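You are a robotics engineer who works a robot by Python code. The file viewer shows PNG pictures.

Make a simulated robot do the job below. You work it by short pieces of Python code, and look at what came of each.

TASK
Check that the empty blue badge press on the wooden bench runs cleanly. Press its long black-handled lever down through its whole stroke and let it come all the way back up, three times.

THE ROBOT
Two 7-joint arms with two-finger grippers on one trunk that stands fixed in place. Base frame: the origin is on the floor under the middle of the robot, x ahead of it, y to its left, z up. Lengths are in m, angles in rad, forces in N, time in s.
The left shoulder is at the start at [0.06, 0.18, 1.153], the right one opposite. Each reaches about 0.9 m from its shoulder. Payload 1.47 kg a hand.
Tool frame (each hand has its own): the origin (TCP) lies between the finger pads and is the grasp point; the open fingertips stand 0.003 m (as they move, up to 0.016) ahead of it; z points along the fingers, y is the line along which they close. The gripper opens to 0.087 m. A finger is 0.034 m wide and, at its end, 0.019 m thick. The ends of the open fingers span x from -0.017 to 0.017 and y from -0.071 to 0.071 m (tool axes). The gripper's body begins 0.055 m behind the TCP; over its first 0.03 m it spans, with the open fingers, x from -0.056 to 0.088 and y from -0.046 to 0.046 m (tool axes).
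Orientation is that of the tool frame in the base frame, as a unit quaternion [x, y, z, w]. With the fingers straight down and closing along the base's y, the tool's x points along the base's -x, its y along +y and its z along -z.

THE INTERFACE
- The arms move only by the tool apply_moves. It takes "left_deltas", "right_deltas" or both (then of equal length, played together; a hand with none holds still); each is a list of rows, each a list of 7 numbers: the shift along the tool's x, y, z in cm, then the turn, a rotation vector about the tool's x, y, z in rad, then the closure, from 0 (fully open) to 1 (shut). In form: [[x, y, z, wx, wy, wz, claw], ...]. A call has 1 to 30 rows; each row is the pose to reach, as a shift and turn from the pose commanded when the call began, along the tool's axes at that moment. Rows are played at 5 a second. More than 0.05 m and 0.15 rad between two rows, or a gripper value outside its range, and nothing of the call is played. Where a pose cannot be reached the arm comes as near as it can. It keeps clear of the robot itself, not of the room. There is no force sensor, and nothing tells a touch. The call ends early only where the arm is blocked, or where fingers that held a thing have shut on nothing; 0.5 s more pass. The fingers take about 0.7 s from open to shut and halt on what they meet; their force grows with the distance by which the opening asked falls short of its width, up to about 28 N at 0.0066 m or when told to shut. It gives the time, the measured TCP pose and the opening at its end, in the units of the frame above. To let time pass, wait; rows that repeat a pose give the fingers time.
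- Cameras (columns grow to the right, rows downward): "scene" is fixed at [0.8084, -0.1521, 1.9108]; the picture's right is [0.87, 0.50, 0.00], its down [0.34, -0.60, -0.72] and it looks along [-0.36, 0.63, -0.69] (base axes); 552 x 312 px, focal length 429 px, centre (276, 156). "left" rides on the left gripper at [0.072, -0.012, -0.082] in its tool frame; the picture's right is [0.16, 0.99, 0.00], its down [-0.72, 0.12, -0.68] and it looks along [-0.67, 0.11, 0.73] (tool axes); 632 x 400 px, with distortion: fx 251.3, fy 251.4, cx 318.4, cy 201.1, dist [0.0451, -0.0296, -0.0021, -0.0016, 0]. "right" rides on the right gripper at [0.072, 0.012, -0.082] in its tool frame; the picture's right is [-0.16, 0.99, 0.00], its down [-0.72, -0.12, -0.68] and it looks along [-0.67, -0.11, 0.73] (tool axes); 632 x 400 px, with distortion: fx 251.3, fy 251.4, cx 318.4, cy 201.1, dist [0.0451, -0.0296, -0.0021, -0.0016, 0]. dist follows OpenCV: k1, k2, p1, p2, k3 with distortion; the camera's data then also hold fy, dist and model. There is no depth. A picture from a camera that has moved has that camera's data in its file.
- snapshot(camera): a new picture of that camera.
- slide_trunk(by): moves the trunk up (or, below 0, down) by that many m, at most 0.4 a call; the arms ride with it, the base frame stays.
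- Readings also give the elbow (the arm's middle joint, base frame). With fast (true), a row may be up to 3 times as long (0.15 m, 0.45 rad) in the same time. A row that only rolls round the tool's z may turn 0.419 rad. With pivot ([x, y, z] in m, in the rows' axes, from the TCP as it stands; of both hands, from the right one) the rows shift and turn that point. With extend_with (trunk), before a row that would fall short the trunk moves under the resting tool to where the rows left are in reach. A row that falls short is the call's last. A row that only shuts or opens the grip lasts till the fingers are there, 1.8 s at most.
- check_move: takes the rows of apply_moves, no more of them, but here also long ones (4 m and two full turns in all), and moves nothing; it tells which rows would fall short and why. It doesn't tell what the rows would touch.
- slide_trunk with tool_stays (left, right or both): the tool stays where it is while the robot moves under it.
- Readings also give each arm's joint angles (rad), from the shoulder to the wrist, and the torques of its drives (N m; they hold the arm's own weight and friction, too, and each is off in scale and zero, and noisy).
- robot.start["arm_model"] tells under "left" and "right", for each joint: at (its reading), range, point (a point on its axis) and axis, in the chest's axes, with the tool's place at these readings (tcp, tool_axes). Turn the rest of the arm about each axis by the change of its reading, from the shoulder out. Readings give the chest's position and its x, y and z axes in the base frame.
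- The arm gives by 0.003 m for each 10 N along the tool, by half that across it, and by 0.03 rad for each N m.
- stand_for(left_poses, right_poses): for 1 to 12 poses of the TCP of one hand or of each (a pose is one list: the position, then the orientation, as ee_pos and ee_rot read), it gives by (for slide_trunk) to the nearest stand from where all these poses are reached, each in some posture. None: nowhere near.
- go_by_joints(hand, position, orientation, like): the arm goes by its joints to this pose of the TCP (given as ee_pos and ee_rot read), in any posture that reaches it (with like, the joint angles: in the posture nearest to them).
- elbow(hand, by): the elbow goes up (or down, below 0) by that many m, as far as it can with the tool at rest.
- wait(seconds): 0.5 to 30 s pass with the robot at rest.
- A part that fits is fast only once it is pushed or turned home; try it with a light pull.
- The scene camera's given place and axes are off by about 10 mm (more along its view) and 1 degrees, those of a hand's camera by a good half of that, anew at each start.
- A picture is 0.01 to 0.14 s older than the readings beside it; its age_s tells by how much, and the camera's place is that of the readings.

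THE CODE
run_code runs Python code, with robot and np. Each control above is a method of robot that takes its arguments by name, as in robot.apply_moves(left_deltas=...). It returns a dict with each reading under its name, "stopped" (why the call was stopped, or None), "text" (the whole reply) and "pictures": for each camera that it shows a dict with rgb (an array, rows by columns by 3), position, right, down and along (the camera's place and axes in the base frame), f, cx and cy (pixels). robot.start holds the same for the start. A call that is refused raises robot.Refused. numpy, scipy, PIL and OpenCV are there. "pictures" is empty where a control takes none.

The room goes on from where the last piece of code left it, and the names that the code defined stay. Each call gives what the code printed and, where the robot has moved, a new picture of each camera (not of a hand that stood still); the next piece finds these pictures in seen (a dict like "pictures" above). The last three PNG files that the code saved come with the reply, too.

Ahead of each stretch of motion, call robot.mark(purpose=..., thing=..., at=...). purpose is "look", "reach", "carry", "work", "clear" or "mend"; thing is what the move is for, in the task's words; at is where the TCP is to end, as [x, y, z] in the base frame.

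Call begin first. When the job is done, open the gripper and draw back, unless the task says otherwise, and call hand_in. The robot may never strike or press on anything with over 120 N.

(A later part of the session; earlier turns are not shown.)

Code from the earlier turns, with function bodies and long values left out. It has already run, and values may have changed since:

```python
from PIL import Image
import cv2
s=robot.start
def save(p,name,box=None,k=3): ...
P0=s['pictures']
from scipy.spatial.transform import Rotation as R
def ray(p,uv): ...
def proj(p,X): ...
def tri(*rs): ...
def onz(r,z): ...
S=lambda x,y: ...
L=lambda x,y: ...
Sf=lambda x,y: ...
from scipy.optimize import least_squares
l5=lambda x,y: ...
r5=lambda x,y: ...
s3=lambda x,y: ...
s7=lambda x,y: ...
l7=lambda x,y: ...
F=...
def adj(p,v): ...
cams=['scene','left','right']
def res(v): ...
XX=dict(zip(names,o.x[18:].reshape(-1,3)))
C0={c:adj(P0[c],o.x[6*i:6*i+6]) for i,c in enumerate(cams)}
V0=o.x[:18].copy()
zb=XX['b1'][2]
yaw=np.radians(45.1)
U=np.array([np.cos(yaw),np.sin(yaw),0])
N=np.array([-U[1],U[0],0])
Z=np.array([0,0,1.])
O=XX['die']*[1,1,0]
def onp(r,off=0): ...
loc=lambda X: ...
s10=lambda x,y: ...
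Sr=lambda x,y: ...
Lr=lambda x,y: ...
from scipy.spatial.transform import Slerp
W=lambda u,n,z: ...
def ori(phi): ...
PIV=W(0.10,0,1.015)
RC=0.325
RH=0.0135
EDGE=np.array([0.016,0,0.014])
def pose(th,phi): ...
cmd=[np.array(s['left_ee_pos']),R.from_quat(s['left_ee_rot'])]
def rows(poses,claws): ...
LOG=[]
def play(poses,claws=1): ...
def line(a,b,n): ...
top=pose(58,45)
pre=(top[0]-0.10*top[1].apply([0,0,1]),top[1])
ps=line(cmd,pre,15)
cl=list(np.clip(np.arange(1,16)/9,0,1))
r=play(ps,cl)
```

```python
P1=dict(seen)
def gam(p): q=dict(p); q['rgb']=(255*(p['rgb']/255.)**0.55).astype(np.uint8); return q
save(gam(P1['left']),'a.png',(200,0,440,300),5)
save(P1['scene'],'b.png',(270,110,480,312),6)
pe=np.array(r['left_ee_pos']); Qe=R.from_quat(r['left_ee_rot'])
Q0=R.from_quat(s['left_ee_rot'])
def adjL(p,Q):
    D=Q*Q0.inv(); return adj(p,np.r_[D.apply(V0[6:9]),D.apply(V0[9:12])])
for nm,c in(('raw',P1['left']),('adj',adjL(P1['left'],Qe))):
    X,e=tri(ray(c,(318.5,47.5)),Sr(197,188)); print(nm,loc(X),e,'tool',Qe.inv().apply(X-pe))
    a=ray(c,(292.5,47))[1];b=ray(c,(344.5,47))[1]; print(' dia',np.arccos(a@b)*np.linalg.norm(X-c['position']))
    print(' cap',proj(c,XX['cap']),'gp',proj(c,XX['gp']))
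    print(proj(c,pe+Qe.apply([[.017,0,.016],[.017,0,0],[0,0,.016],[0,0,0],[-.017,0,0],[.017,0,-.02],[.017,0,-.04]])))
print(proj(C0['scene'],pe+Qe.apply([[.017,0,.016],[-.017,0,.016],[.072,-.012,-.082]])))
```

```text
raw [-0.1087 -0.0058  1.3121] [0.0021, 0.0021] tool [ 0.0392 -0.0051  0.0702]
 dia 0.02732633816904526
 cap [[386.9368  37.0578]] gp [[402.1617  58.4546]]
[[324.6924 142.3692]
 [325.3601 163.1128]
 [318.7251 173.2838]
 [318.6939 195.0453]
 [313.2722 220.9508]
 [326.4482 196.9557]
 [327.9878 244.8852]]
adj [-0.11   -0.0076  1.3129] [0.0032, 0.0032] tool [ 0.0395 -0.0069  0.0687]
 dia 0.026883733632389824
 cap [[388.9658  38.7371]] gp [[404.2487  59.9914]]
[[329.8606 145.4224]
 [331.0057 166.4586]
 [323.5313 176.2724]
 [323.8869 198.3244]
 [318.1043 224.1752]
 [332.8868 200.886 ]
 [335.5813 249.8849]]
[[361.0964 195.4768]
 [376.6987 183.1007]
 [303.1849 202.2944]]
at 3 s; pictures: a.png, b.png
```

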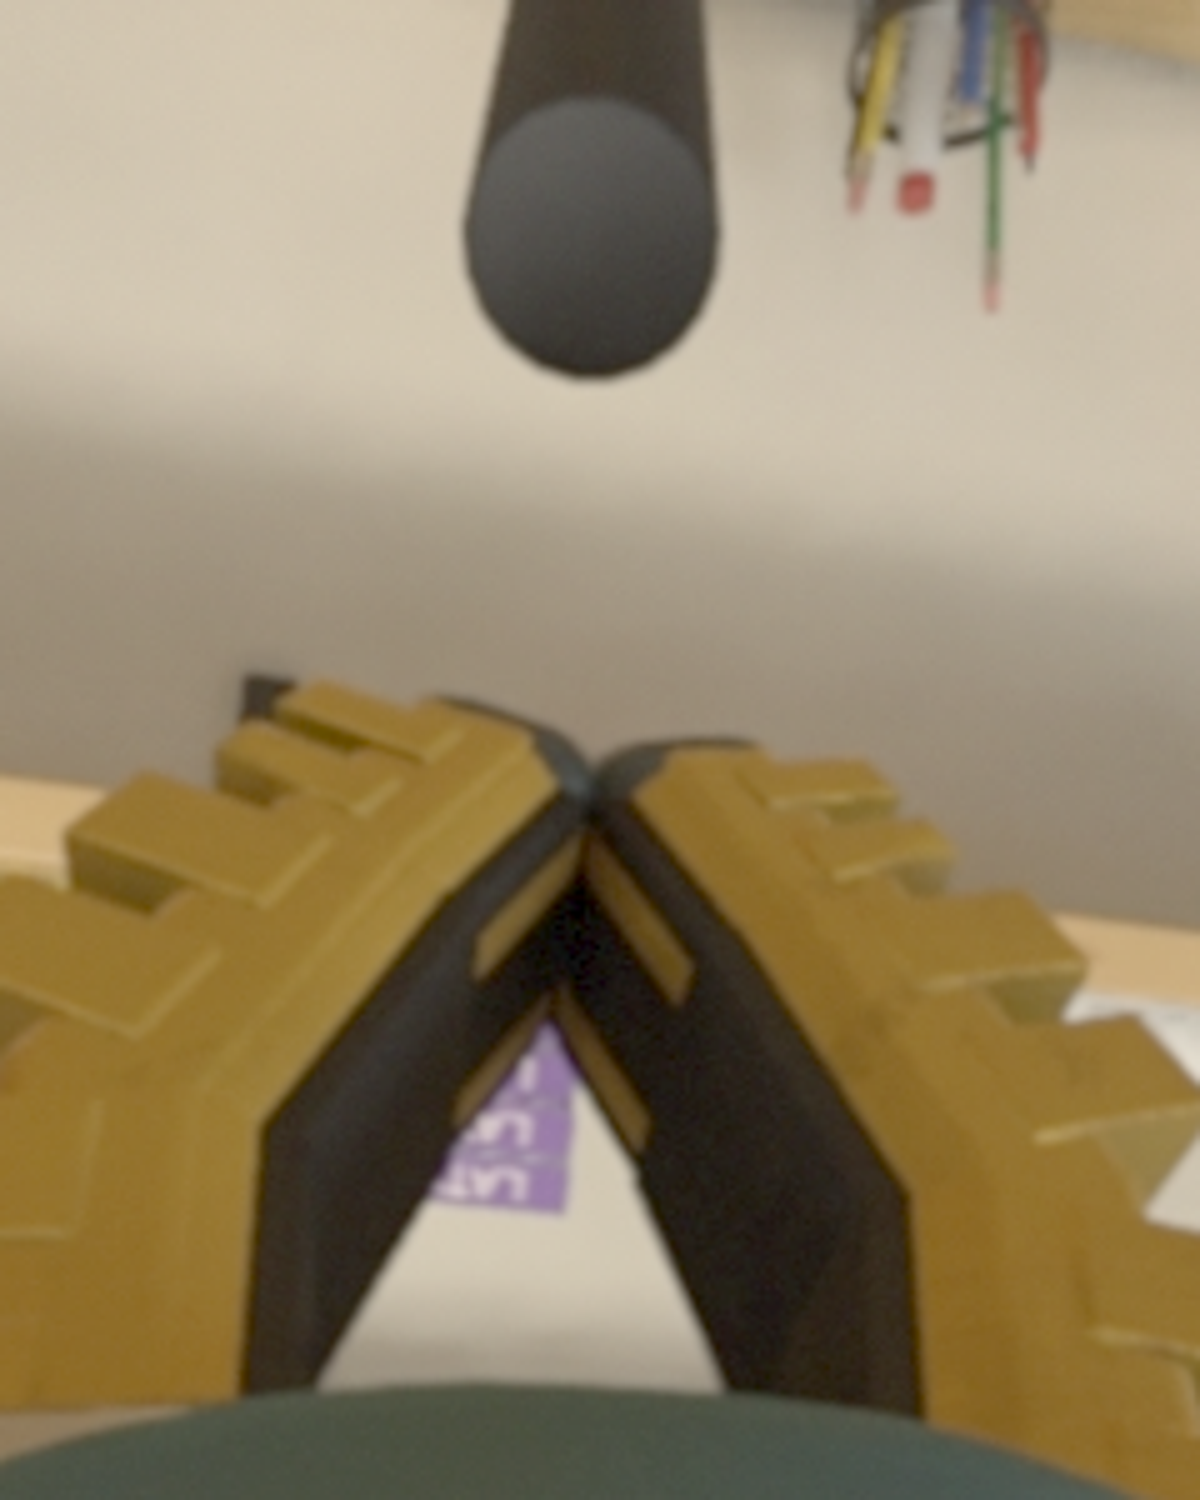

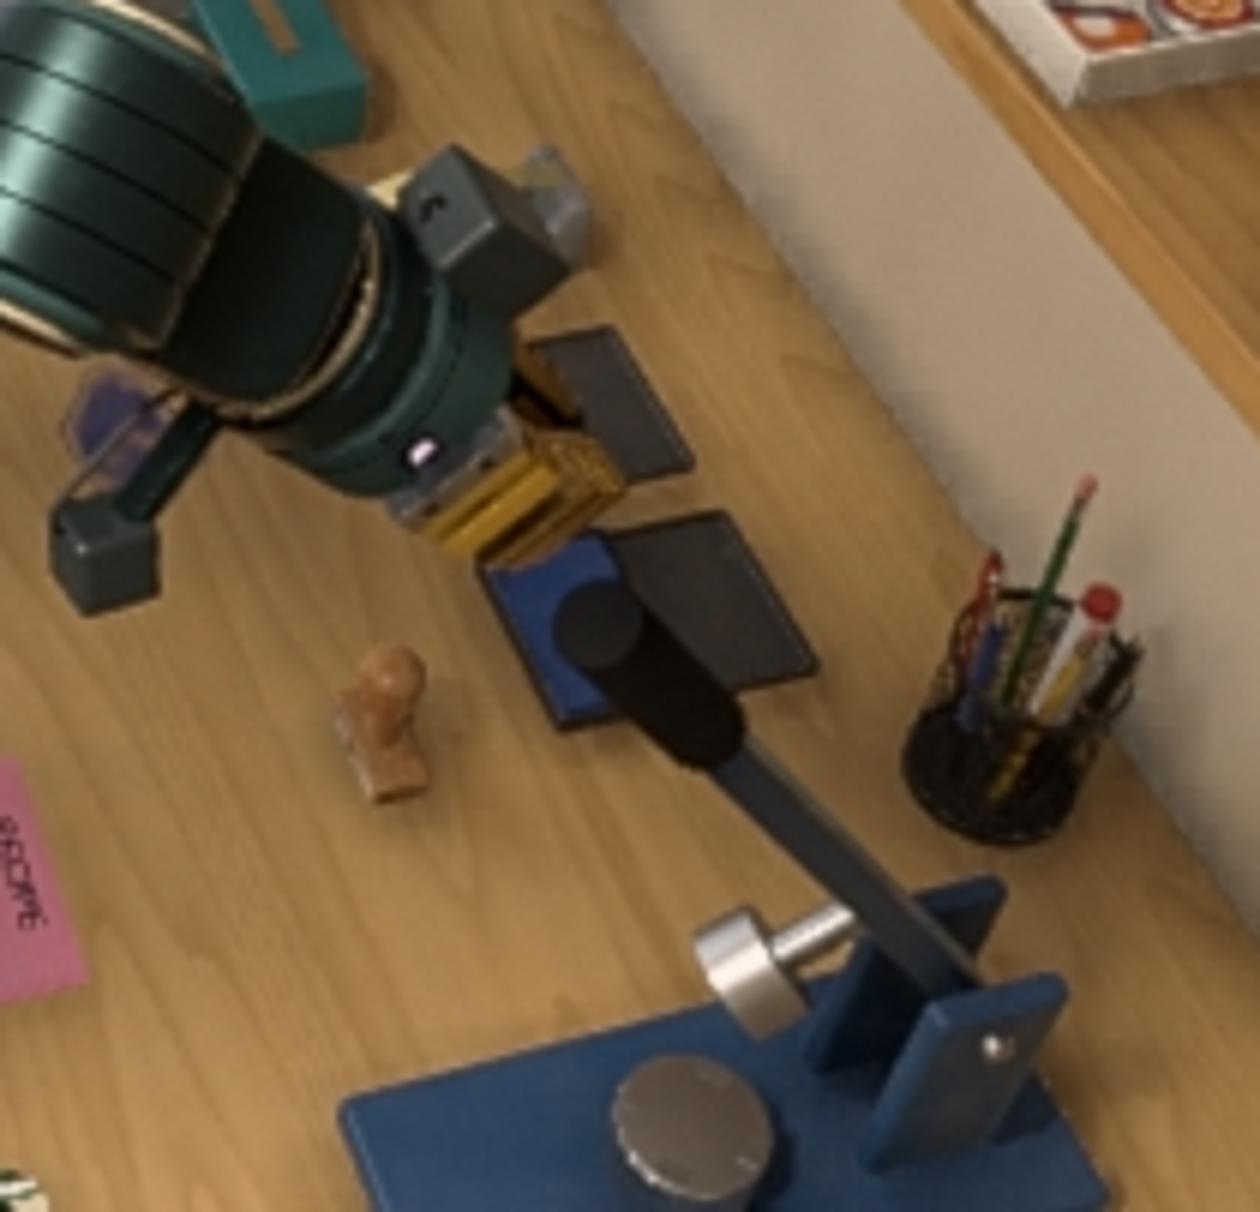

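```python
a5=lambda x,y:(200+x/5,y/5)
F['cap']['l1']=a5(916,190); F['gp']['l1']=a5(991,300); F['end']=dict(l1=a5(592,231),scene=s10(197,188))
names=list(F); X0=np.array([XX[n] if n in XX else W(-.107,-.003,1.31) for n in names])
def camsof(v):
    C={c:adj(P0[c],v[6*i:6*i+6]) for i,c in enumerate(cams)}
    D=Qe*Q0.inv(); C['l1']=adj(P1['left'],np.r_[D.apply(v[6:9]),D.apply(v[9:12])]); return C
def res2(v):
    C=camsof(v); X=v[18:].reshape(-1,3); r=[]
    for n,x in zip(names,X):
        for c,uv in F[n].items(): r+=list((proj(C[c],x)[0]-uv)/(1.5 if n in('hb','udie','ck') else 0.6))
    r+=list(v[:3]/.008)+list(v[3:6]/.012)
    for i in(6,12): r+=list(v[i:i+3]/.004)+list(v[i+3:i+6]/.007)
    z=[X[names.index(n),2] for n in('pA','pB','pC','pD')]; r+=list((z-np.mean(z))/.001)
    z2=[X[names.index(n),2] for n in('bp3','bp4','rp3','rp4','eye','mid','ora')]; r+=list((z2-np.mean(z)-.004)/.003)
    for uv in(a5(588,810),a5(556,985)):
        o_,d=ray(C['l1'],uv); o_=Qe.inv().apply(o_-pe); d=Qe.inv().apply(d); r.append((o_+d*(0.011-o_[2])/d[2])[1]/.0006)
    return np.array(r)
o=least_squares(res2,np.r_[V0,X0.ravel()]); print(o.cost,o.x[:18].reshape(3,6))
V0=o.x[:18].copy(); C0=camsof(o.x); XX=dict(zip(names,o.x[18:].reshape(-1,3)))
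zb=XX['b1'][2]
b3=onz(ray(C0['left'],l7(716,524)),zb); b4=onz(ray(C0['scene'],s7(1012,905)),zb)
for n in('pA','b1','b2','die','hb','ck','udie','end'): print(n,loc(XX[n]))
print(loc(b3),loc(b4))
n0=loc(XX['end'])[1]
for off in(.03,.033,.036): print(off,'pin near',loc(onp(Sr(862,895),n0-off)),'pin far',loc(onp(Lr(612,630),n0+off)))
for n,xy in(('near cheek foot front outer',(652,1103)),('near foot back outer',(853,1058)),('far foot front inner',(560,936)),('far foot front outer',(545,908))): print(n,loc(onz(Sr(*xy),zb)))
print('hb',loc(onp(Sr(370,365),n0)),'bar',loc(onp(Sr(600,590),n0)),'udie',loc(onp(Sr(452,770),n0)))
```

```text
10.302930614093384 [[ 0.0054 -0.0065  0.0061 -0.0019 -0.0168 -0.0154]
 [ 0.0014  0.0028 -0.0009 -0.0022  0.0054 -0.0058]
 [ 0.0009  0.0019 -0.0006 -0.0016  0.0024  0.0051]]
pA [-0.2734  0.2816  0.8855]
b1 [-0.1151  0.0583  0.9001]
b2 [-0.1139 -0.0654  0.8988]
die [ 0.0118 -0.0036  0.9324]
hb [-0.0428 -0.0053  1.2258]
ck [0.1384 0.0203 1.0298]
udie [ 0.0084 -0.0063  1.0601]
end [-0.0982 -0.0047  1.3029]
[0.1781 0.0563 0.9001] [ 0.1791 -0.0643  0.9001]
0.03 pin near [ 0.1132 -0.0347  1.0024] pin far [0.1105 0.0253 1.0085]
0.033 pin near [ 0.1092 -0.0377  1.0095] pin far [0.1054 0.0283 1.0135]
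0.036 pin near [ 0.1052 -0.0407  1.0166] pin far [0.1004 0.0313 1.0186]
near cheek foot front outer [ 0.0889 -0.0283  0.9001]
near foot back outer [ 0.1444 -0.0312  0.9001]
far foot front inner [0.0887 0.0193 0.9001]
far foot front outer [0.0888 0.0275 0.9001]
hb [-0.0483 -0.0047  1.2311] bar [ 0.0304 -0.0047  1.1203] udie [ 0.0097 -0.0047  1.0558]
at 3 s; pictures: none, as the robot has not moved
```

```python
PIV=W(0.107,-0.004,1.011); RC=0.322
top=pose(56.3,52)
ps=line(cmd,top,6)
print(robot.check_move(left_deltas=rows(ps,1))['text'])
robot.mark(purpose='reach',thing='black-handled lever of the blue badge press',at=[float(v) for v in top[0]])
r=play(ps)
```

```text
every row is in reach
t 5.1 stopped None loc [-0.0563 -0.003   1.3071] err mm [ 0.1664  0.9917 -0.1624] rot [ 0.002   0.0048 -0.0008] w 0.0
   q [0.166, 0.935, 0.764, 0.408, -1.452, 1.429, 0.744] tau [-7.21, -19.41, 2.61, -2.95, -0.41, -0.73, -0.03] chest [0.0292, -0.0009, 1.1522]
at 5 s; pictures: scene, left
```

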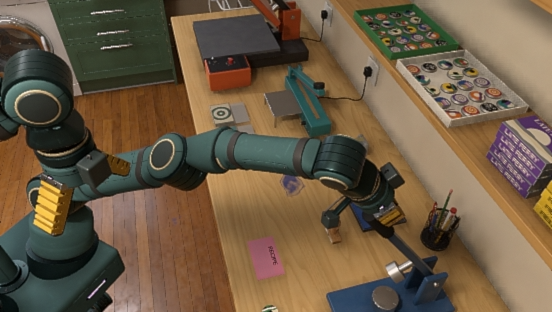

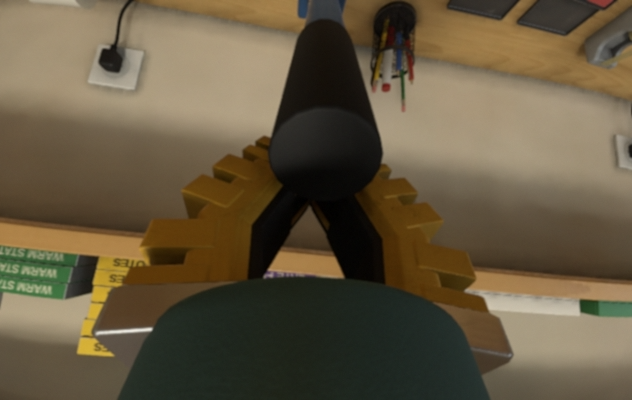

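```python
P2=dict(seen); r2=r
def toolpt(r,X): return R.from_quat(r['left_ee_rot']).inv().apply(X-np.array(r['left_ee_pos']))
c2=adjL(P2['left'],R.from_quat(r['left_ee_rot'])); c1=C0['l1']
def wid(c,a,b):
    a=ray(c,a)[1];b=ray(c,b)[1]; d=(a+b)/np.linalg.norm(a+b); return d,2*np.tan(np.arccos(a@b)/2)
d1,w1=wid(c1,(292.7,47),(344,47)); d2,w2=wid(c2,(269.5,152),(382.5,152))
for D in(.025,.026,.027,.028):
    X1=c1['position']+d1*D/w1; X2=c2['position']+d2*D/w2; print(D,loc(X1),loc(X2),toolpt(r,X2))
save(gam(P2['left']),'a.png',(200,0,440,300),4)
save(gam(P2['scene']),'b.png',(300,140,480,312),6)
```

```text
0.025 [-0.1182 -0.0054  1.3168] [-0.1072 -0.0051  1.3077] [ 0.0399 -0.0022 -0.0316]
0.026 [-0.1134 -0.0052  1.3135] [-0.1051 -0.0049  1.3069] [ 0.0387 -0.0019 -0.0297]
0.027 [-0.1085 -0.005   1.3103] [-0.103  -0.0047  1.3061] [ 0.0376 -0.0017 -0.0277]
0.028 [-0.1037 -0.0049  1.3071] [-0.1008 -0.0044  1.3052] [ 0.0364 -0.0015 -0.0258]
at 5 s; pictures: a.png, b.png
```

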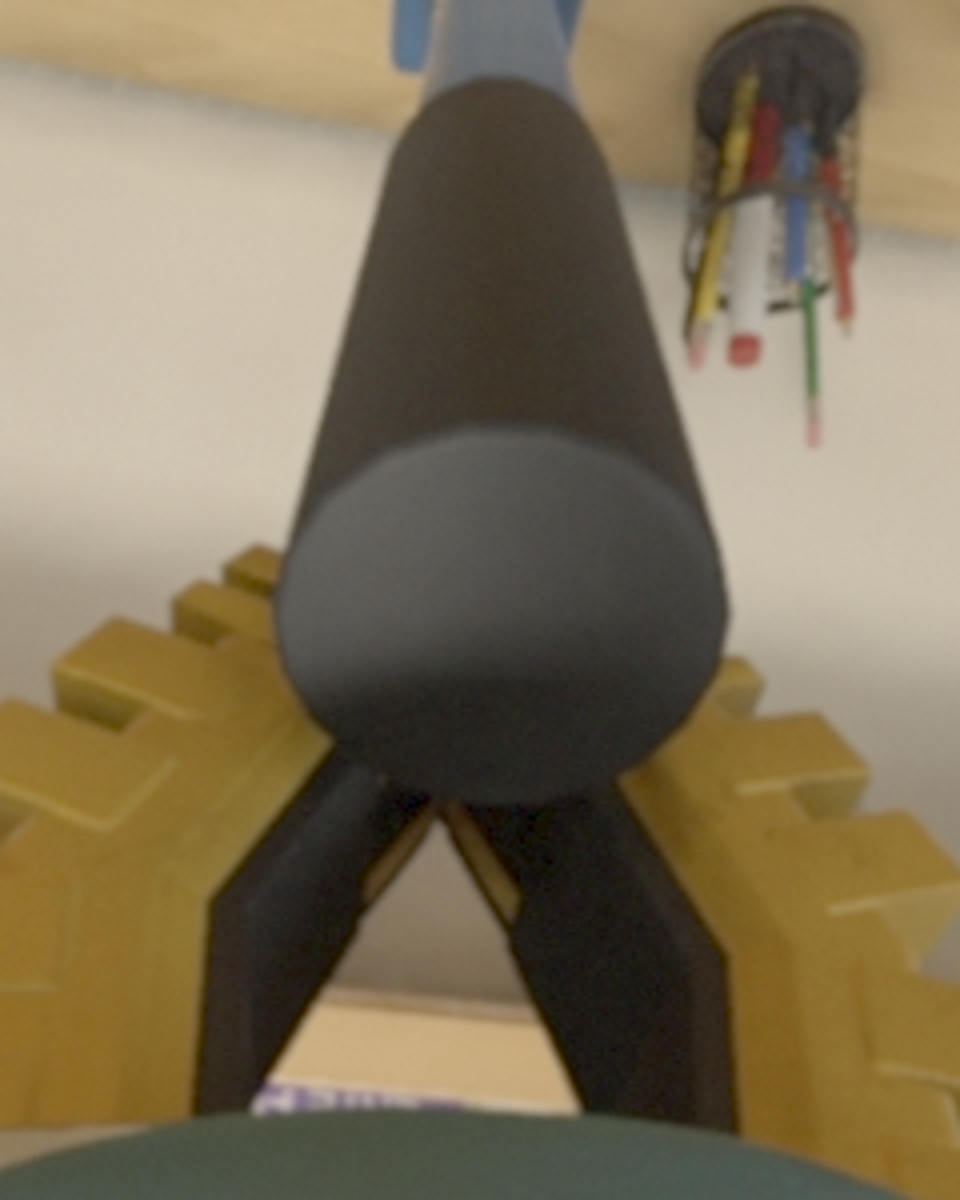

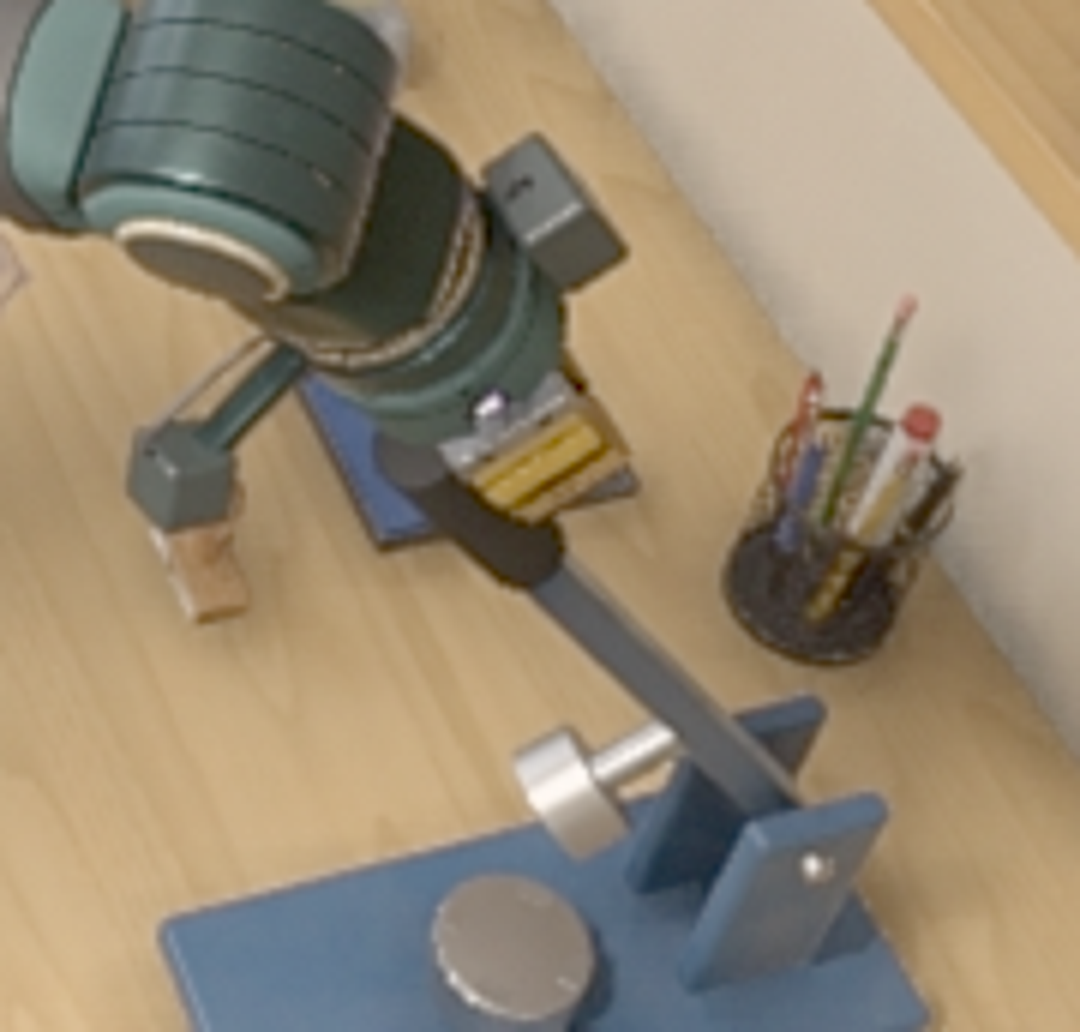

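```python
PIV=W(0.109,-0.0045,1.009); RC=0.325
TH0=56.3
phi=lambda th: 52+(TH0-th)/TH0*18
def arc(a,b,n):
    ts=np.arange(1,n+1)/n; ts=0.35*ts+0.65*ts*ts*(3-2*ts)
    return [pose(t,phi(t)) for t in a+(b-a)*ts]
ps=arc(TH0,7,14)
print(robot.check_move(left_deltas=rows(ps,1))['text'])
robot.mark(purpose='work',thing='black-handled lever of the blue badge press',at=[float(v) for v in pose(-2,phi(-2))[0]])
r=play(ps)
```

```text
every row is in reach
t 8.4 stopped None loc [-0.2043 -0.0059  1.0822] err mm [-1.9258 -1.3611  1.1791] rot [-0.0002 -0.0018 -0.0041] w 0.0
   q [0.548, 0.803, 0.855, 1.52, -1.381, 1.229, 1.48] tau [-5.96, -14.96, 6.94, -2.97, -0.17, -0.48, -0.01] chest [0.0287, -0.001, 1.1525]
at 8 s; pictures: scene, left
```

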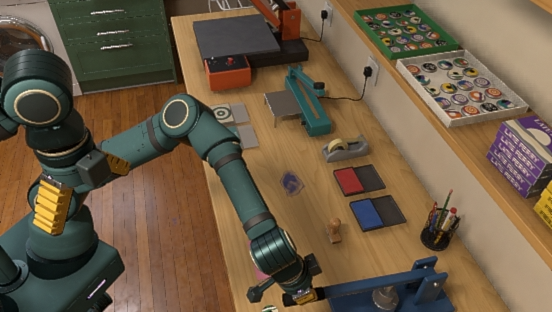

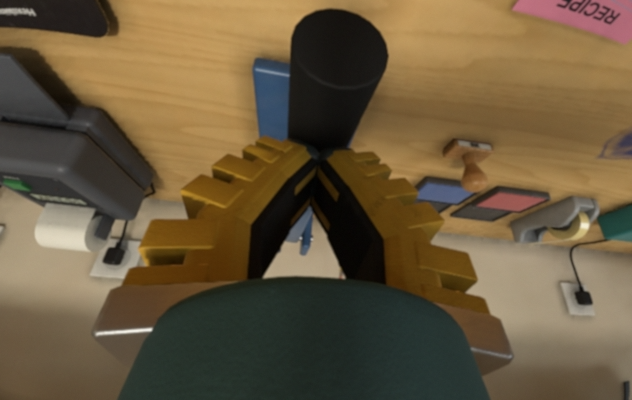

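```python
P3=dict(seen); r3=r
save(gam(P3['scene']),'a.png',(280,240,460,312),8)
AM=s['arm_model']['left']
def jac(r):
    q=np.array(r['left_joint angles']); Rr=R.identity(); t=np.zeros(3); ax=[];pt=[]
    for i in range(7):
        a=Rr.apply(AM['axis'][i]); p=Rr.apply(AM['point'][i])+t; ax.append(a);pt.append(p)
        D=R.from_rotvec(a*(q[i]-AM['at'][i])); Rr=D*Rr; t=D.apply(t-p)+p
    tcp=Rr.apply(AM['tcp'])+t
    return np.array([np.cross(a,tcp-p) for a,p in zip(ax,pt)]),tcp+r['chest position']
J,t=jac(r); print(J,t,r['left_ee_pos'])
c3=adjL(P3['left'],R.from_quat(r['left_ee_rot']))
d,w=wid(c3,(292,44),(388,52)); X=c3['position']+d*.028/w; print(loc(X),toolpt(r,X))
e=loc(X)-loc(PIV); print(np.hypot(e[0],e[2]),np.degrees(np.arctan2(e[2],-e[0])))
```

```text
[[-0.1158  0.5626 -0.2054]
 [-0.0289 -0.2126 -0.5308]
 [ 0.0931 -0.3577  0.2939]
 [-0.2271 -0.2489 -0.2167]
 [-0.1057 -0.1303 -0.0687]
 [-0.1476  0.1233 -0.0067]
 [ 0.      0.      0.    ]] [0.6576 0.2758 1.081 ] [0.6589, 0.2757, 1.0822]
[-0.2535 -0.0045  1.0582] [0.0546 0.0016 0.0035]
0.3658567112227117 7.73577644841759
at 8 s; pictures: a.png
```

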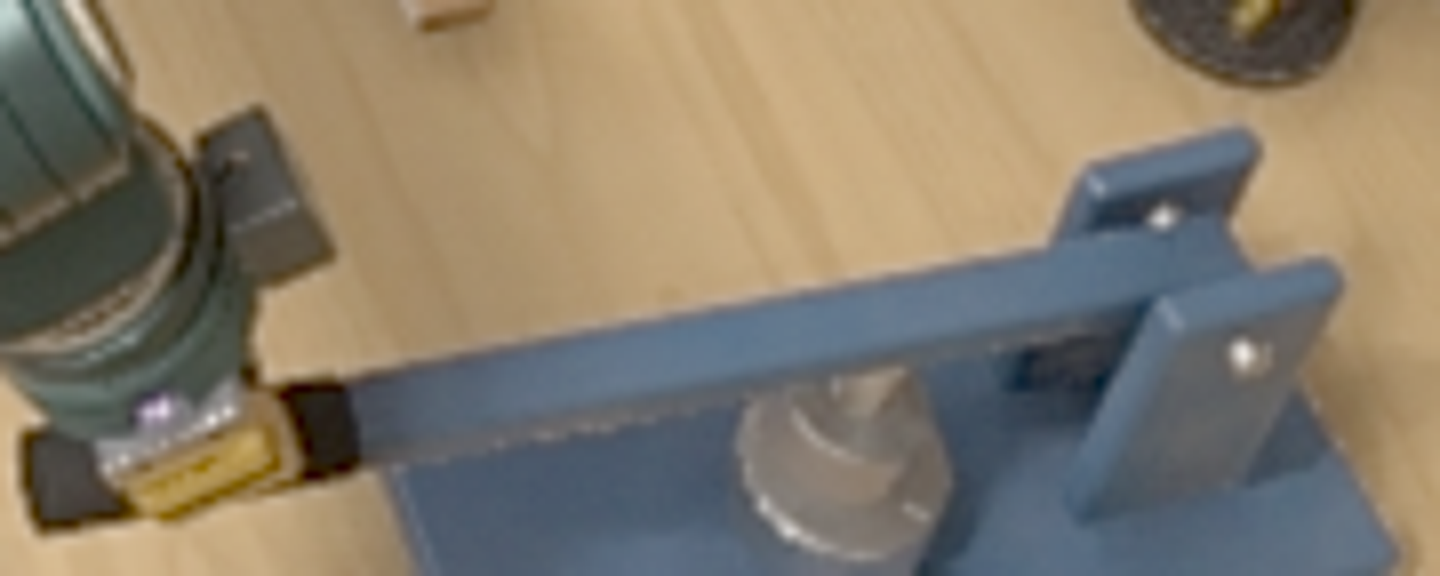

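```python
def force(r,ref=r3):
    J,_=jac(r); dt=np.array(r['left_joint torques'])-ref['left_joint torques']; w=np.array([1,1,1,1.5,4,4,0])
    f=-np.linalg.lstsq(J*w[:,None],dt*w,rcond=None)[0]; return np.array([f@U,f@N,f[2]])
th=7
for t in(3,1.5,0.5,-0.4,-1.3,-2.2):
    r=play(arc(th,t,2 if th-t>2 else 1)); th=t; f=force(r); print('   th',t,'F',f)
    if f[2]>12 or r['stopped'] or r['left_ee_pos'][2]-cmd[0][2]>0.005: break
```

```text
t 9.2 stopped None loc [-0.2077 -0.0044  1.0595] err mm [-2.8237  0.059   1.2124] rot [-0.0038 -0.0038 -0.0019] w 0.0
   q [0.562, 0.841, 0.859, 1.532, -1.403, 1.222, 1.499] tau [-6.0, -15.2, 6.84, -3.49, -0.27, -0.29, -0.04] chest [0.0292, -0.0007, 1.154]
   th 3 F [-0.3119 -0.722  -0.745 ]
t 9.9 stopped None loc [-0.2075 -0.0055  1.0509] err mm [-2.0832 -1.002   1.184 ] rot [-0.0012  0.0022 -0.0035] w 0.0
   q [0.567, 0.852, 0.853, 1.534, -1.401, 1.208, 1.499] tau [-6.16, -14.97, 6.73, -3.62, -0.3, -0.34, -0.1] chest [0.0291, -0.0008, 1.154]
   th 1.5 F [-0.6585 -0.3665 -0.4188]
t 10.5 stopped None loc [-0.209  -0.0047  1.0454] err mm [-3.3364 -0.2216  1.4079] rot [-0.0015  0.0032 -0.0026] w 0.0
   q [0.567, 0.859, 0.848, 1.534, -1.403, 1.203, 1.501] tau [-6.39, -15.3, 6.96, -3.59, -0.2, -0.24, -0.08] chest [0.0291, -0.0007, 1.154]
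   th 0.5 F [ 0.168  -0.8377 -1.3018]
t 11.1 stopped None loc [-0.2089 -0.0051  1.04  ] err mm [-3.0728 -0.6461  1.1641] rot [-0.      0.0009 -0.0003] w 0.0
   q [0.567, 0.866, 0.843, 1.534, -1.403, 1.197, 1.503] tau [-6.19, -14.85, 7.22, -3.65, -0.28, -0.33, -0.08] chest [0.0291, -0.0006, 1.154]
   th -0.4 F [-0.4259 -0.2863 -0.679 ]
t 11.7 stopped None loc [-0.2087 -0.005   1.0355] err mm [-2.8882 -0.5049  1.8237] rot [-0.      0.0023  0.0024] w 0.0
   q [0.569, 0.873, 0.838, 1.536, -1.405, 1.19, 1.501] tau [-5.09, -15.12, 6.7, -3.47, -0.27, -0.1, -0.1] chest [0.0293, -0.0008, 1.154]
   th -1.3 F [-0.447  -1.7519 -0.396 ]
t 12.1 stopped None loc [-0.2084 -0.0045  1.0344] err mm [-2.5707 -0.0106  5.8852] rot [ 0.0021 -0.004  -0.0006] w 0.0
   q [0.569, 0.874, 0.836, 1.534, -1.405, 1.187, 1.501] tau [-5.04, -11.4, 5.21, -1.54, 0.29, -0.26, -0.09] chest [0.029, -0.0002, 1.1542]
   th -2.2 F [ 0.9631 -0.5971  5.9497]
at 12 s; pictures: scene, left
```

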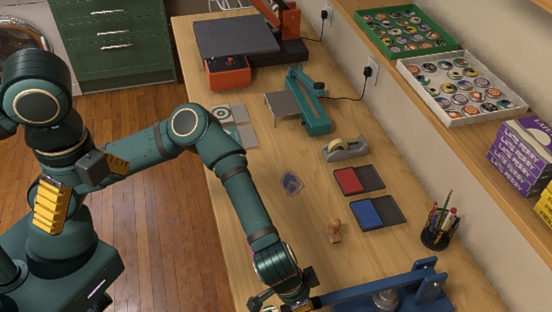

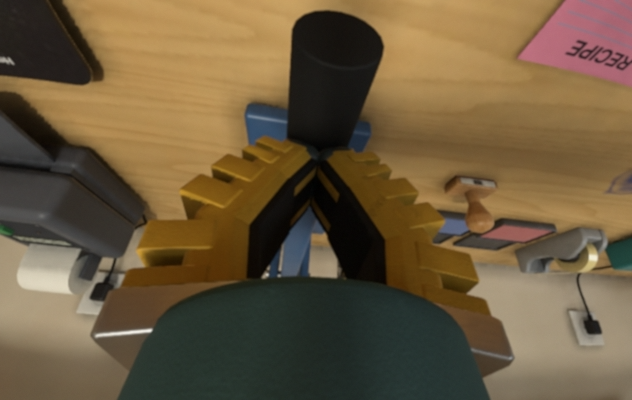

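```python
P4=dict(seen); r4=r
def avg(cam,n=6):
    ps=[robot.snapshot(camera=cam)['pictures'][cam] for _ in range(n)]; q=dict(ps[0]); q['rgb']=np.mean([p['rgb'] for p in ps],0).astype(np.uint8); return q
save(gam(P4['scene']),'a.png',(350,255,450,312),14)
c=adjL(P4['left'],R.from_quat(r['left_ee_rot']))
d,w=wid(c,(292.5,36),(383,45)); X=c['position']+d*.028/w; print(loc(X),toolpt(r,X))
e=loc(X)-loc(PIV); print(np.hypot(e[0],e[2]),np.degrees(np.arctan2(e[2],-e[0])))
Image.fromarray(np.clip(np.abs(P4['scene']['rgb'].astype(int)-P0['scene']['rgb'])*4,0,255).astype(np.uint8)).crop((300,190,480,312)).resize((1080,732)).save('b.png')
```

```text
[-0.2573 -0.0033  1.0066] [0.0554 0.0013 0.0099]
0.36629072673867824 -0.38244224832258716
at 12 s; pictures: a.png, b.png
```

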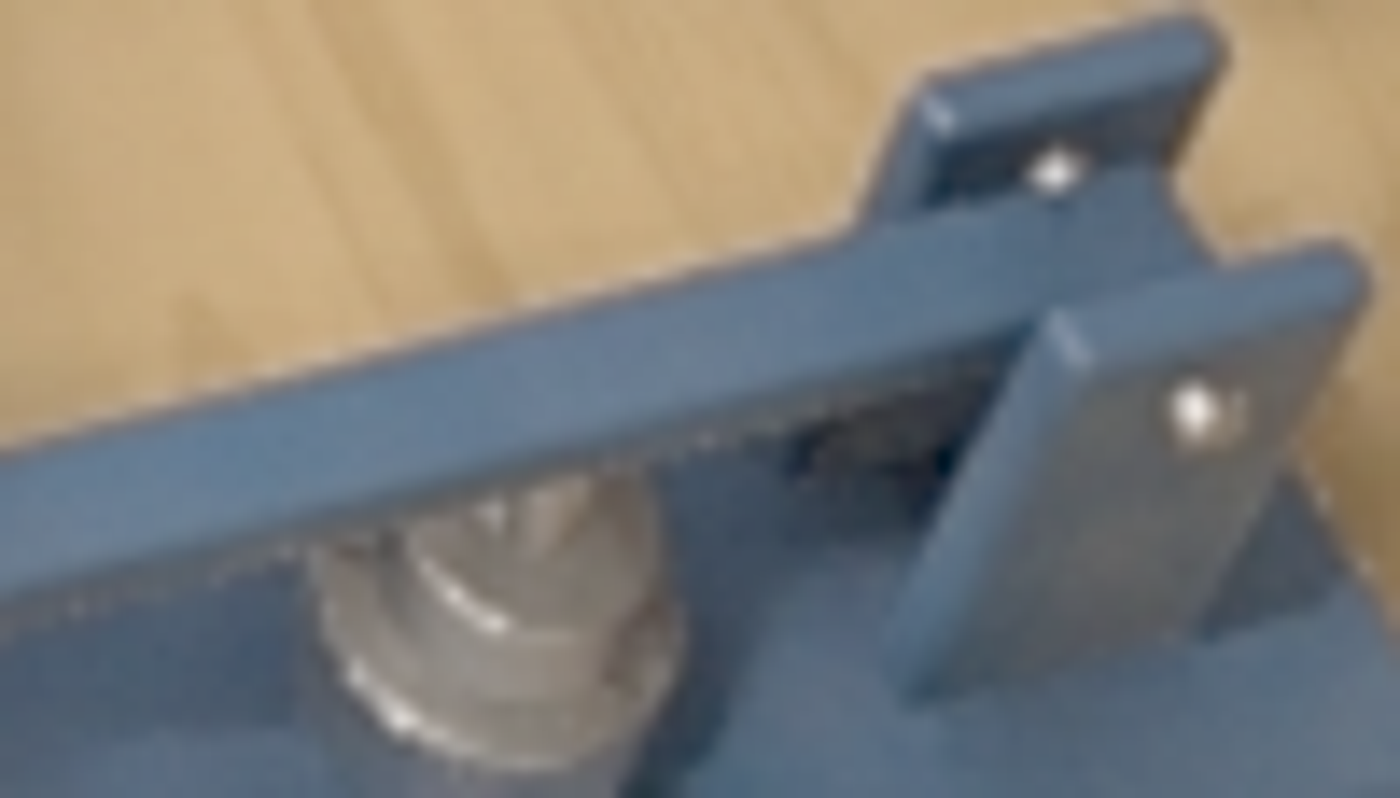

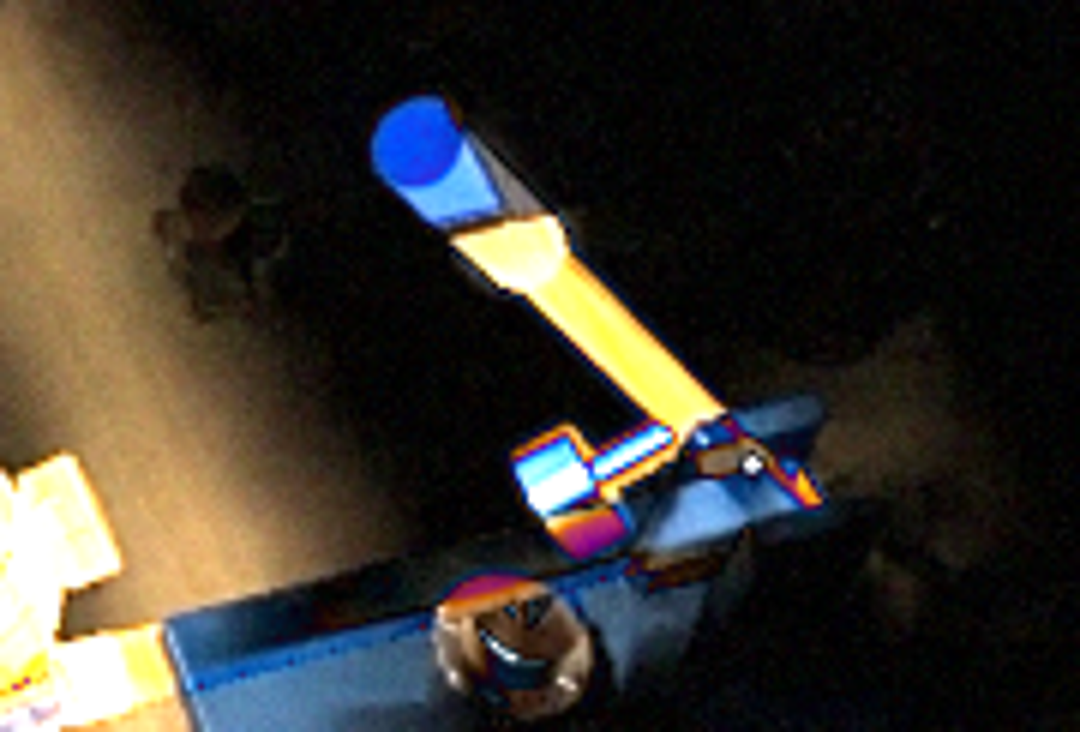

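```python
THB=-2.9
r=play(arc(th,THB,1)); th=THB; print('F',force(r)); r5=r
P5={c:robot.snapshot(camera=c)['pictures'][c] for c in('scene','left')}
save(gam(P5['scene']),'a.png',(350,255,450,312),10)
THT=57
if r4['left_ee_pos'][2]-r['left_ee_pos'][2]<0.0018 and not r['stopped']:
    robot.mark(purpose='work',thing='black-handled lever of the blue badge press',at=[float(v) for v in pose(THT,phi(THT))[0]])
    ps=arc(th,THT,15); t=robot.check_move(left_deltas=rows(ps,1))['text']; print(t)
    if 'every row' in t: r=play(ps); th=THT
```

```text
t 12.5 stopped None loc [-0.2082 -0.0044  1.034 ] err mm [-2.4426  0.0598  9.5002] rot [ 0.0014 -0.0015 -0.0024] w 0.0
   q [0.569, 0.878, 0.838, 1.525, -1.398, 1.189, 1.492] tau [-4.62, -8.62, 3.8, 0.22, 0.64, -0.32, -0.02] chest [0.0286, -0.0004, 1.1542]
F [ 1.9077 -0.1026 11.1302]
every row is in reach
t 16.1 stopped None loc [-0.0527 -0.0047  1.3103] err mm [ 0.0377 -0.2115  0.4813] rot [-0.0026  0.0012  0.0038] w 0.0
   q [0.143, 0.963, 0.798, 0.34, -1.501, 1.442, 0.709] tau [-7.18, -19.77, 2.78, -3.01, -0.35, -0.72, -0.03] chest [0.0305, 0.0005, 1.1528]
at 16 s; pictures: scene, left, a.png
```

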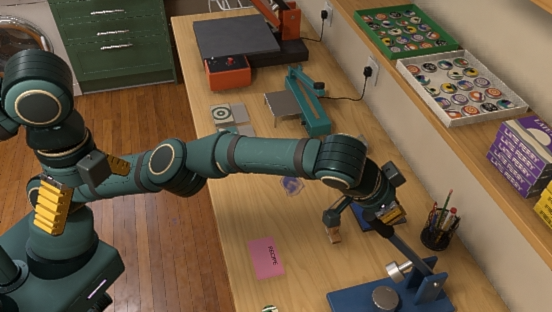

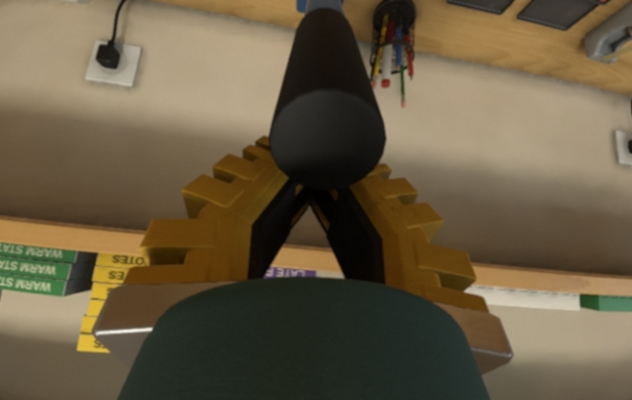

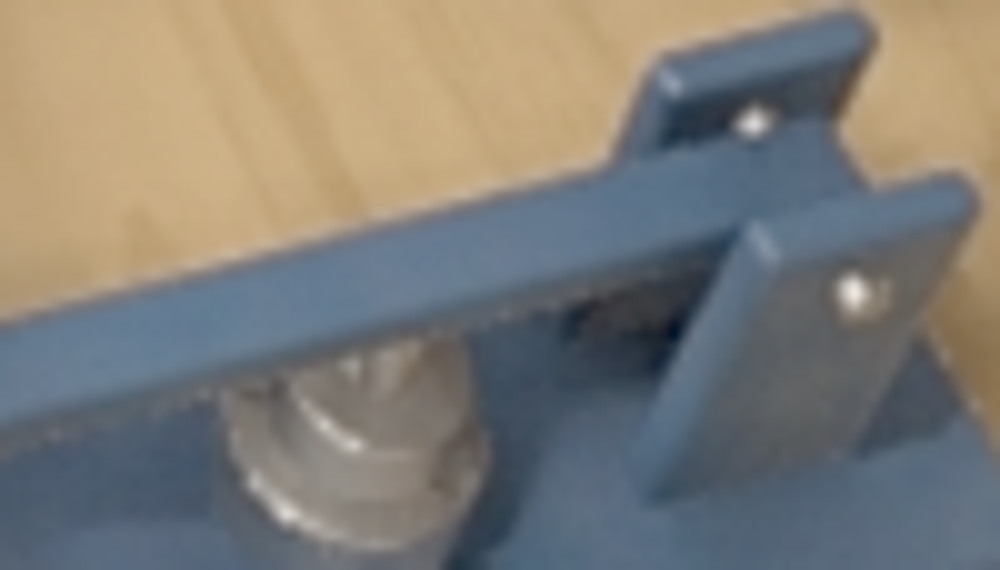

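```python
def shift(a,b,box):
    x0,y0,x1,y1=box; g=lambda p: cv2.cvtColor(p['rgb'],cv2.COLOR_RGB2GRAY)[y0:y1,x0:x1].astype(np.float32)
    cc,M=cv2.findTransformECC(g(a),g(b),np.eye(2,3,dtype=np.float32),cv2.MOTION_TRANSLATION); return round(cc,3),M[:,2]
UPBOX=(382,232,420,284); DNBOX=(335,268,420,312)
cc,sh=shift(P0['scene'],seen['scene'],UPBOX); print('up vs start',cc,sh)
def stroke(tag):
    robot.mark(purpose='work',thing='black-handled lever of the blue badge press',at=[float(v) for v in pose(THB,phi(THB))[0]])
    ps=arc(THT,1.5,14)+[pose(t,phi(t)) for t in(-0.3,-1.7,THB)]
    r=play(ps); print('F',force(r))
    p=robot.snapshot(camera='scene')['pictures']['scene']; print('down vs first',shift(P5['scene'],p,DNBOX)); save(gam(p),tag+'.png',(240,180,480,312),5)
    if r['stopped'] or r['left_ee_pos'][2]>1.036: return r
    robot.mark(purpose='work',thing='black-handled lever of the blue badge press',at=[float(v) for v in pose(THT,phi(THT))[0]])
    r=play(arc(THB,THT,15))
    p=robot.snapshot(camera='scene')['pictures']['scene']; print('up vs start',shift(P0['scene'],p,UPBOX)); return r
if np.abs(sh).max()<0.3: r=stroke('a')
```

```text
up vs start 0.979 [0.0946 0.0924]
t 19.9 stopped None loc [-0.2082 -0.0056  1.0337] err mm [-2.4445 -1.0716  9.2002] rot [0.0024 0.0029 0.002 ] w 0.0
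   q [0.572, 0.881, 0.846, 1.524, -1.398, 1.197, 1.489] tau [-4.93, -8.74, 3.45, -1.02, 0.31, -0.91, 0.0] chest [0.029, -0.0003, 1.152]
F [-1.2202  2.5911 11.9475]
down vs first (1.0, array([ 0.0455, -0.0048], dtype=float32))
t 23.4 stopped None loc [-0.0543 -0.0029  1.3094] err mm [-1.5147  1.6297 -0.4187] rot [0.0022 0.0058 0.003 ] w 0.0
   q [0.155, 0.96, 0.824, 0.358, -1.517, 1.443, 0.716] tau [-7.22, -19.53, 2.4, -2.47, -0.41, -0.74, -0.02] chest [0.0304, 0.0004, 1.1533]
up vs start (0.979, array([0.0836, 0.0893], dtype=float32))
at 23 s; pictures: scene, a.png
```

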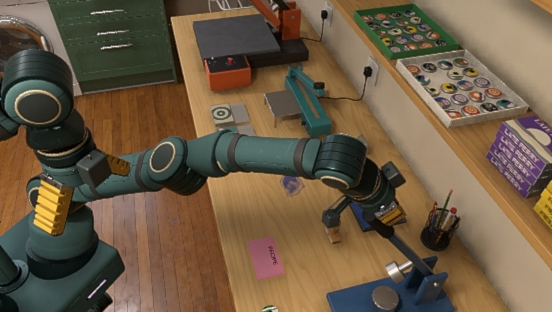

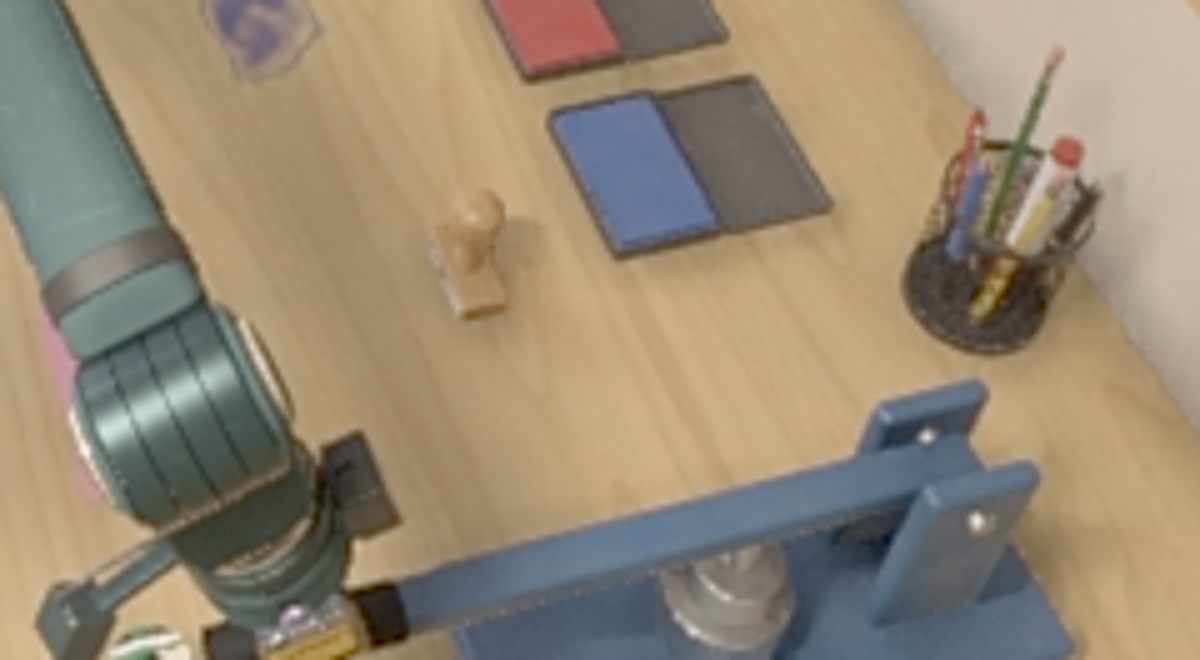

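```python
r=stroke('a')
```

```text
t 27.2 stopped None loc [-0.2079 -0.0056  1.0334] err mm [-2.1617 -1.0721  8.9002] rot [ 0.0026  0.0013 -0.0018] w 0.0
   q [0.579, 0.885, 0.859, 1.525, -1.407, 1.203, 1.494] tau [-3.42, -8.35, 2.21, 0.36, 0.69, -0.03, -0.05] chest [0.029, -0.0004, 1.1513]
F [ 1.5476 -1.7994 12.8029]
down vs first (1.0, array([ 0.0489, -0.0048], dtype=float32))
t 31.4 stopped None loc [-0.0532 -0.0061  1.3114] err mm [-0.4596 -1.5541  1.5813] rot [0.0003 0.0029 0.0009] w 0.0
   q [0.098, 1.012, 0.862, 0.216, -1.58, 1.457, 0.646] tau [-7.71, -19.4, 1.83, -2.24, -0.34, -0.6, -0.03] chest [0.0302, 0.0004, 1.1536]
up vs start (0.979, array([0.071, 0.105], dtype=float32))
at 31 s; pictures: scene, a.png
```

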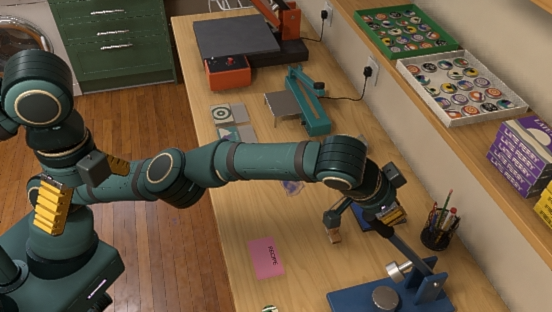

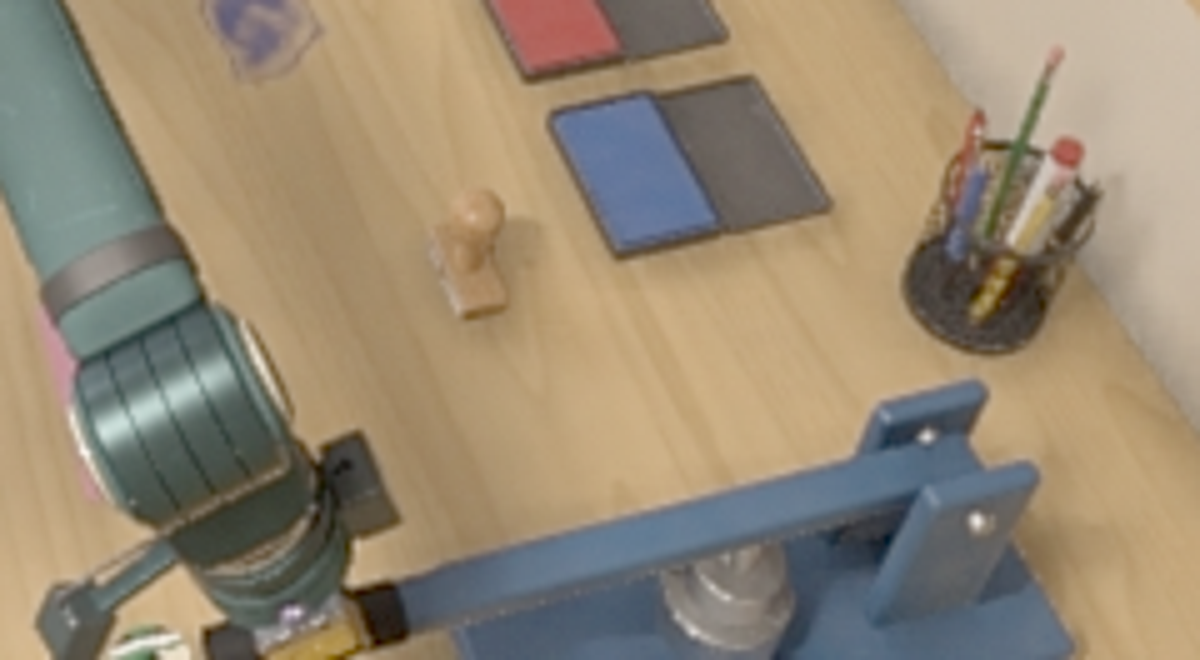

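```python
p0=cmd[0].copy(); p1=p0-0.15*ori(47).apply([0,0,1]); p2=np.array([0.60,0.31,1.43])
n=10; ts=np.arange(1,n+1)/n; ts=ts*ts*(3-2*ts)
ps=[((1-t)**2*p0+2*t*(1-t)*p1+t*t*p2,ori(52-7*min(1,2.5*t))) for t in ts]
cl=[1,1,1,.8,.6,.4,.2,0,0,0]
END=W(-0.101,-0.0045,1.305)
print(np.array([Q.inv().apply(END-p) for p,Q in ps]))
t=robot.check_move(left_deltas=rows(ps,cl))['text']; print(t)
if 'every row' in t:
    robot.mark(purpose='clear',thing='black-handled lever of the blue badge press',at=[float(v) for v in p2])
    r=play(ps,cl)
    p=robot.snapshot(camera='scene')['pictures']['scene']; print(shift(P0['scene'],p,(355,200,420,284)))
    Image.fromarray(np.clip(np.abs(p['rgb'].astype(int)-P0['scene']['rgb'])*4,0,255).astype(np.uint8)).resize((1104,624)).save('b.png')
```

```text
[[ 0.0401 -0.0001 -0.0179]
 [ 0.038  -0.0007  0.0029]
 [ 0.0359 -0.003   0.0317]
 [ 0.0347 -0.008   0.0635]
 [ 0.0315 -0.0161  0.0954]
 [ 0.0254 -0.0271  0.1235]
 [ 0.0181 -0.0397  0.1457]
 [ 0.0109 -0.0518  0.1613]
 [ 0.0053 -0.061   0.1706]
 [ 0.0031 -0.0646  0.1737]]
every row is in reach
t 34.5 stopped None loc [-0.2211  0.0599  1.4299] err mm [ 0.4946 -0.213  -0.1   ] rot [-0.0013 -0.      0.0038] w 0.0873
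   q [0.417, 0.347, 0.944, 1.272, -1.325, 1.497, 1.143] tau [-4.54, -13.16, 5.03, -5.58, -0.58, -0.44, -0.04] chest [0.03, 0.0004, 1.1531]
(0.978, array([0.2359, 0.2517], dtype=float32))
at 35 s; pictures: scene, left, b.png
```

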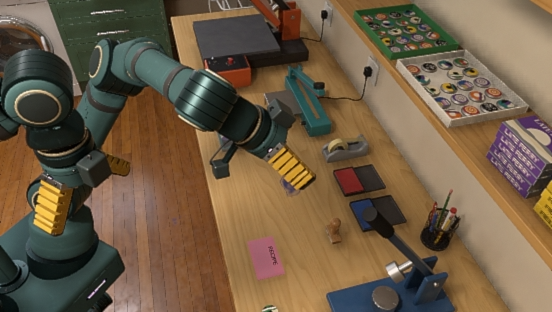

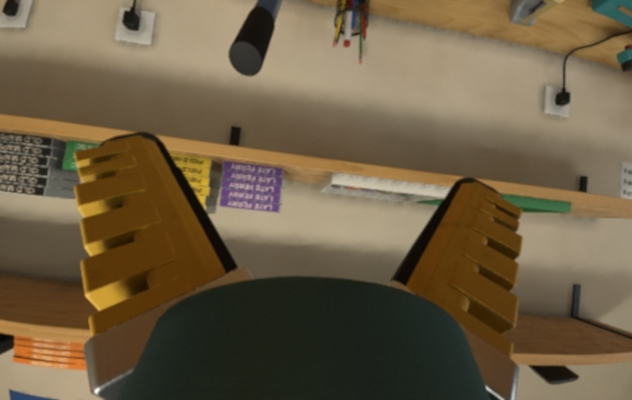

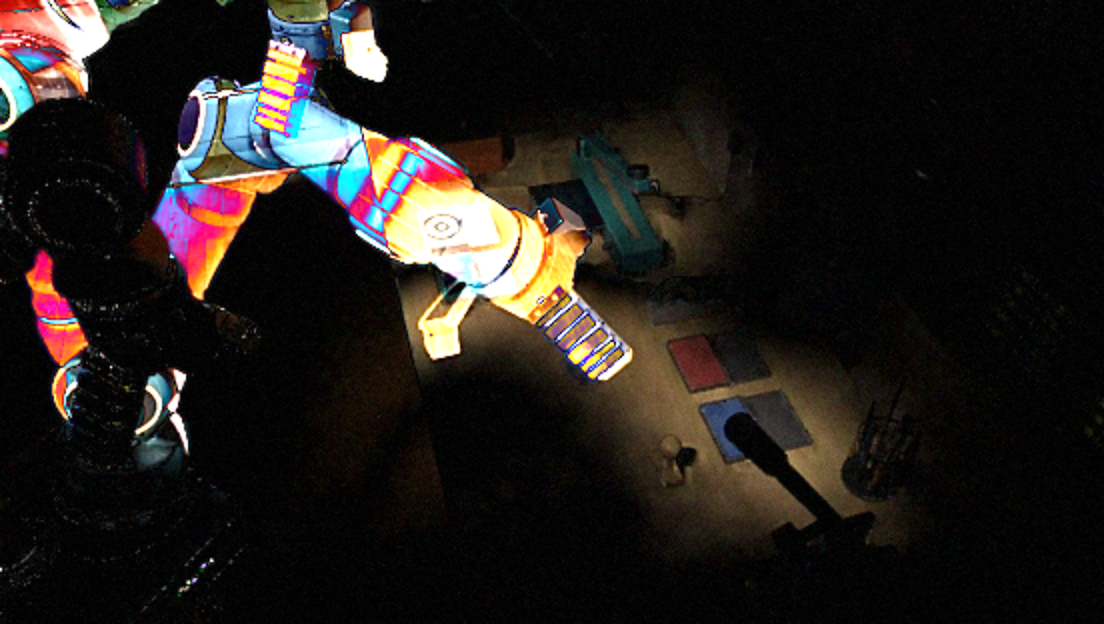

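Request:
hand_in()

```text
Handed in.
```

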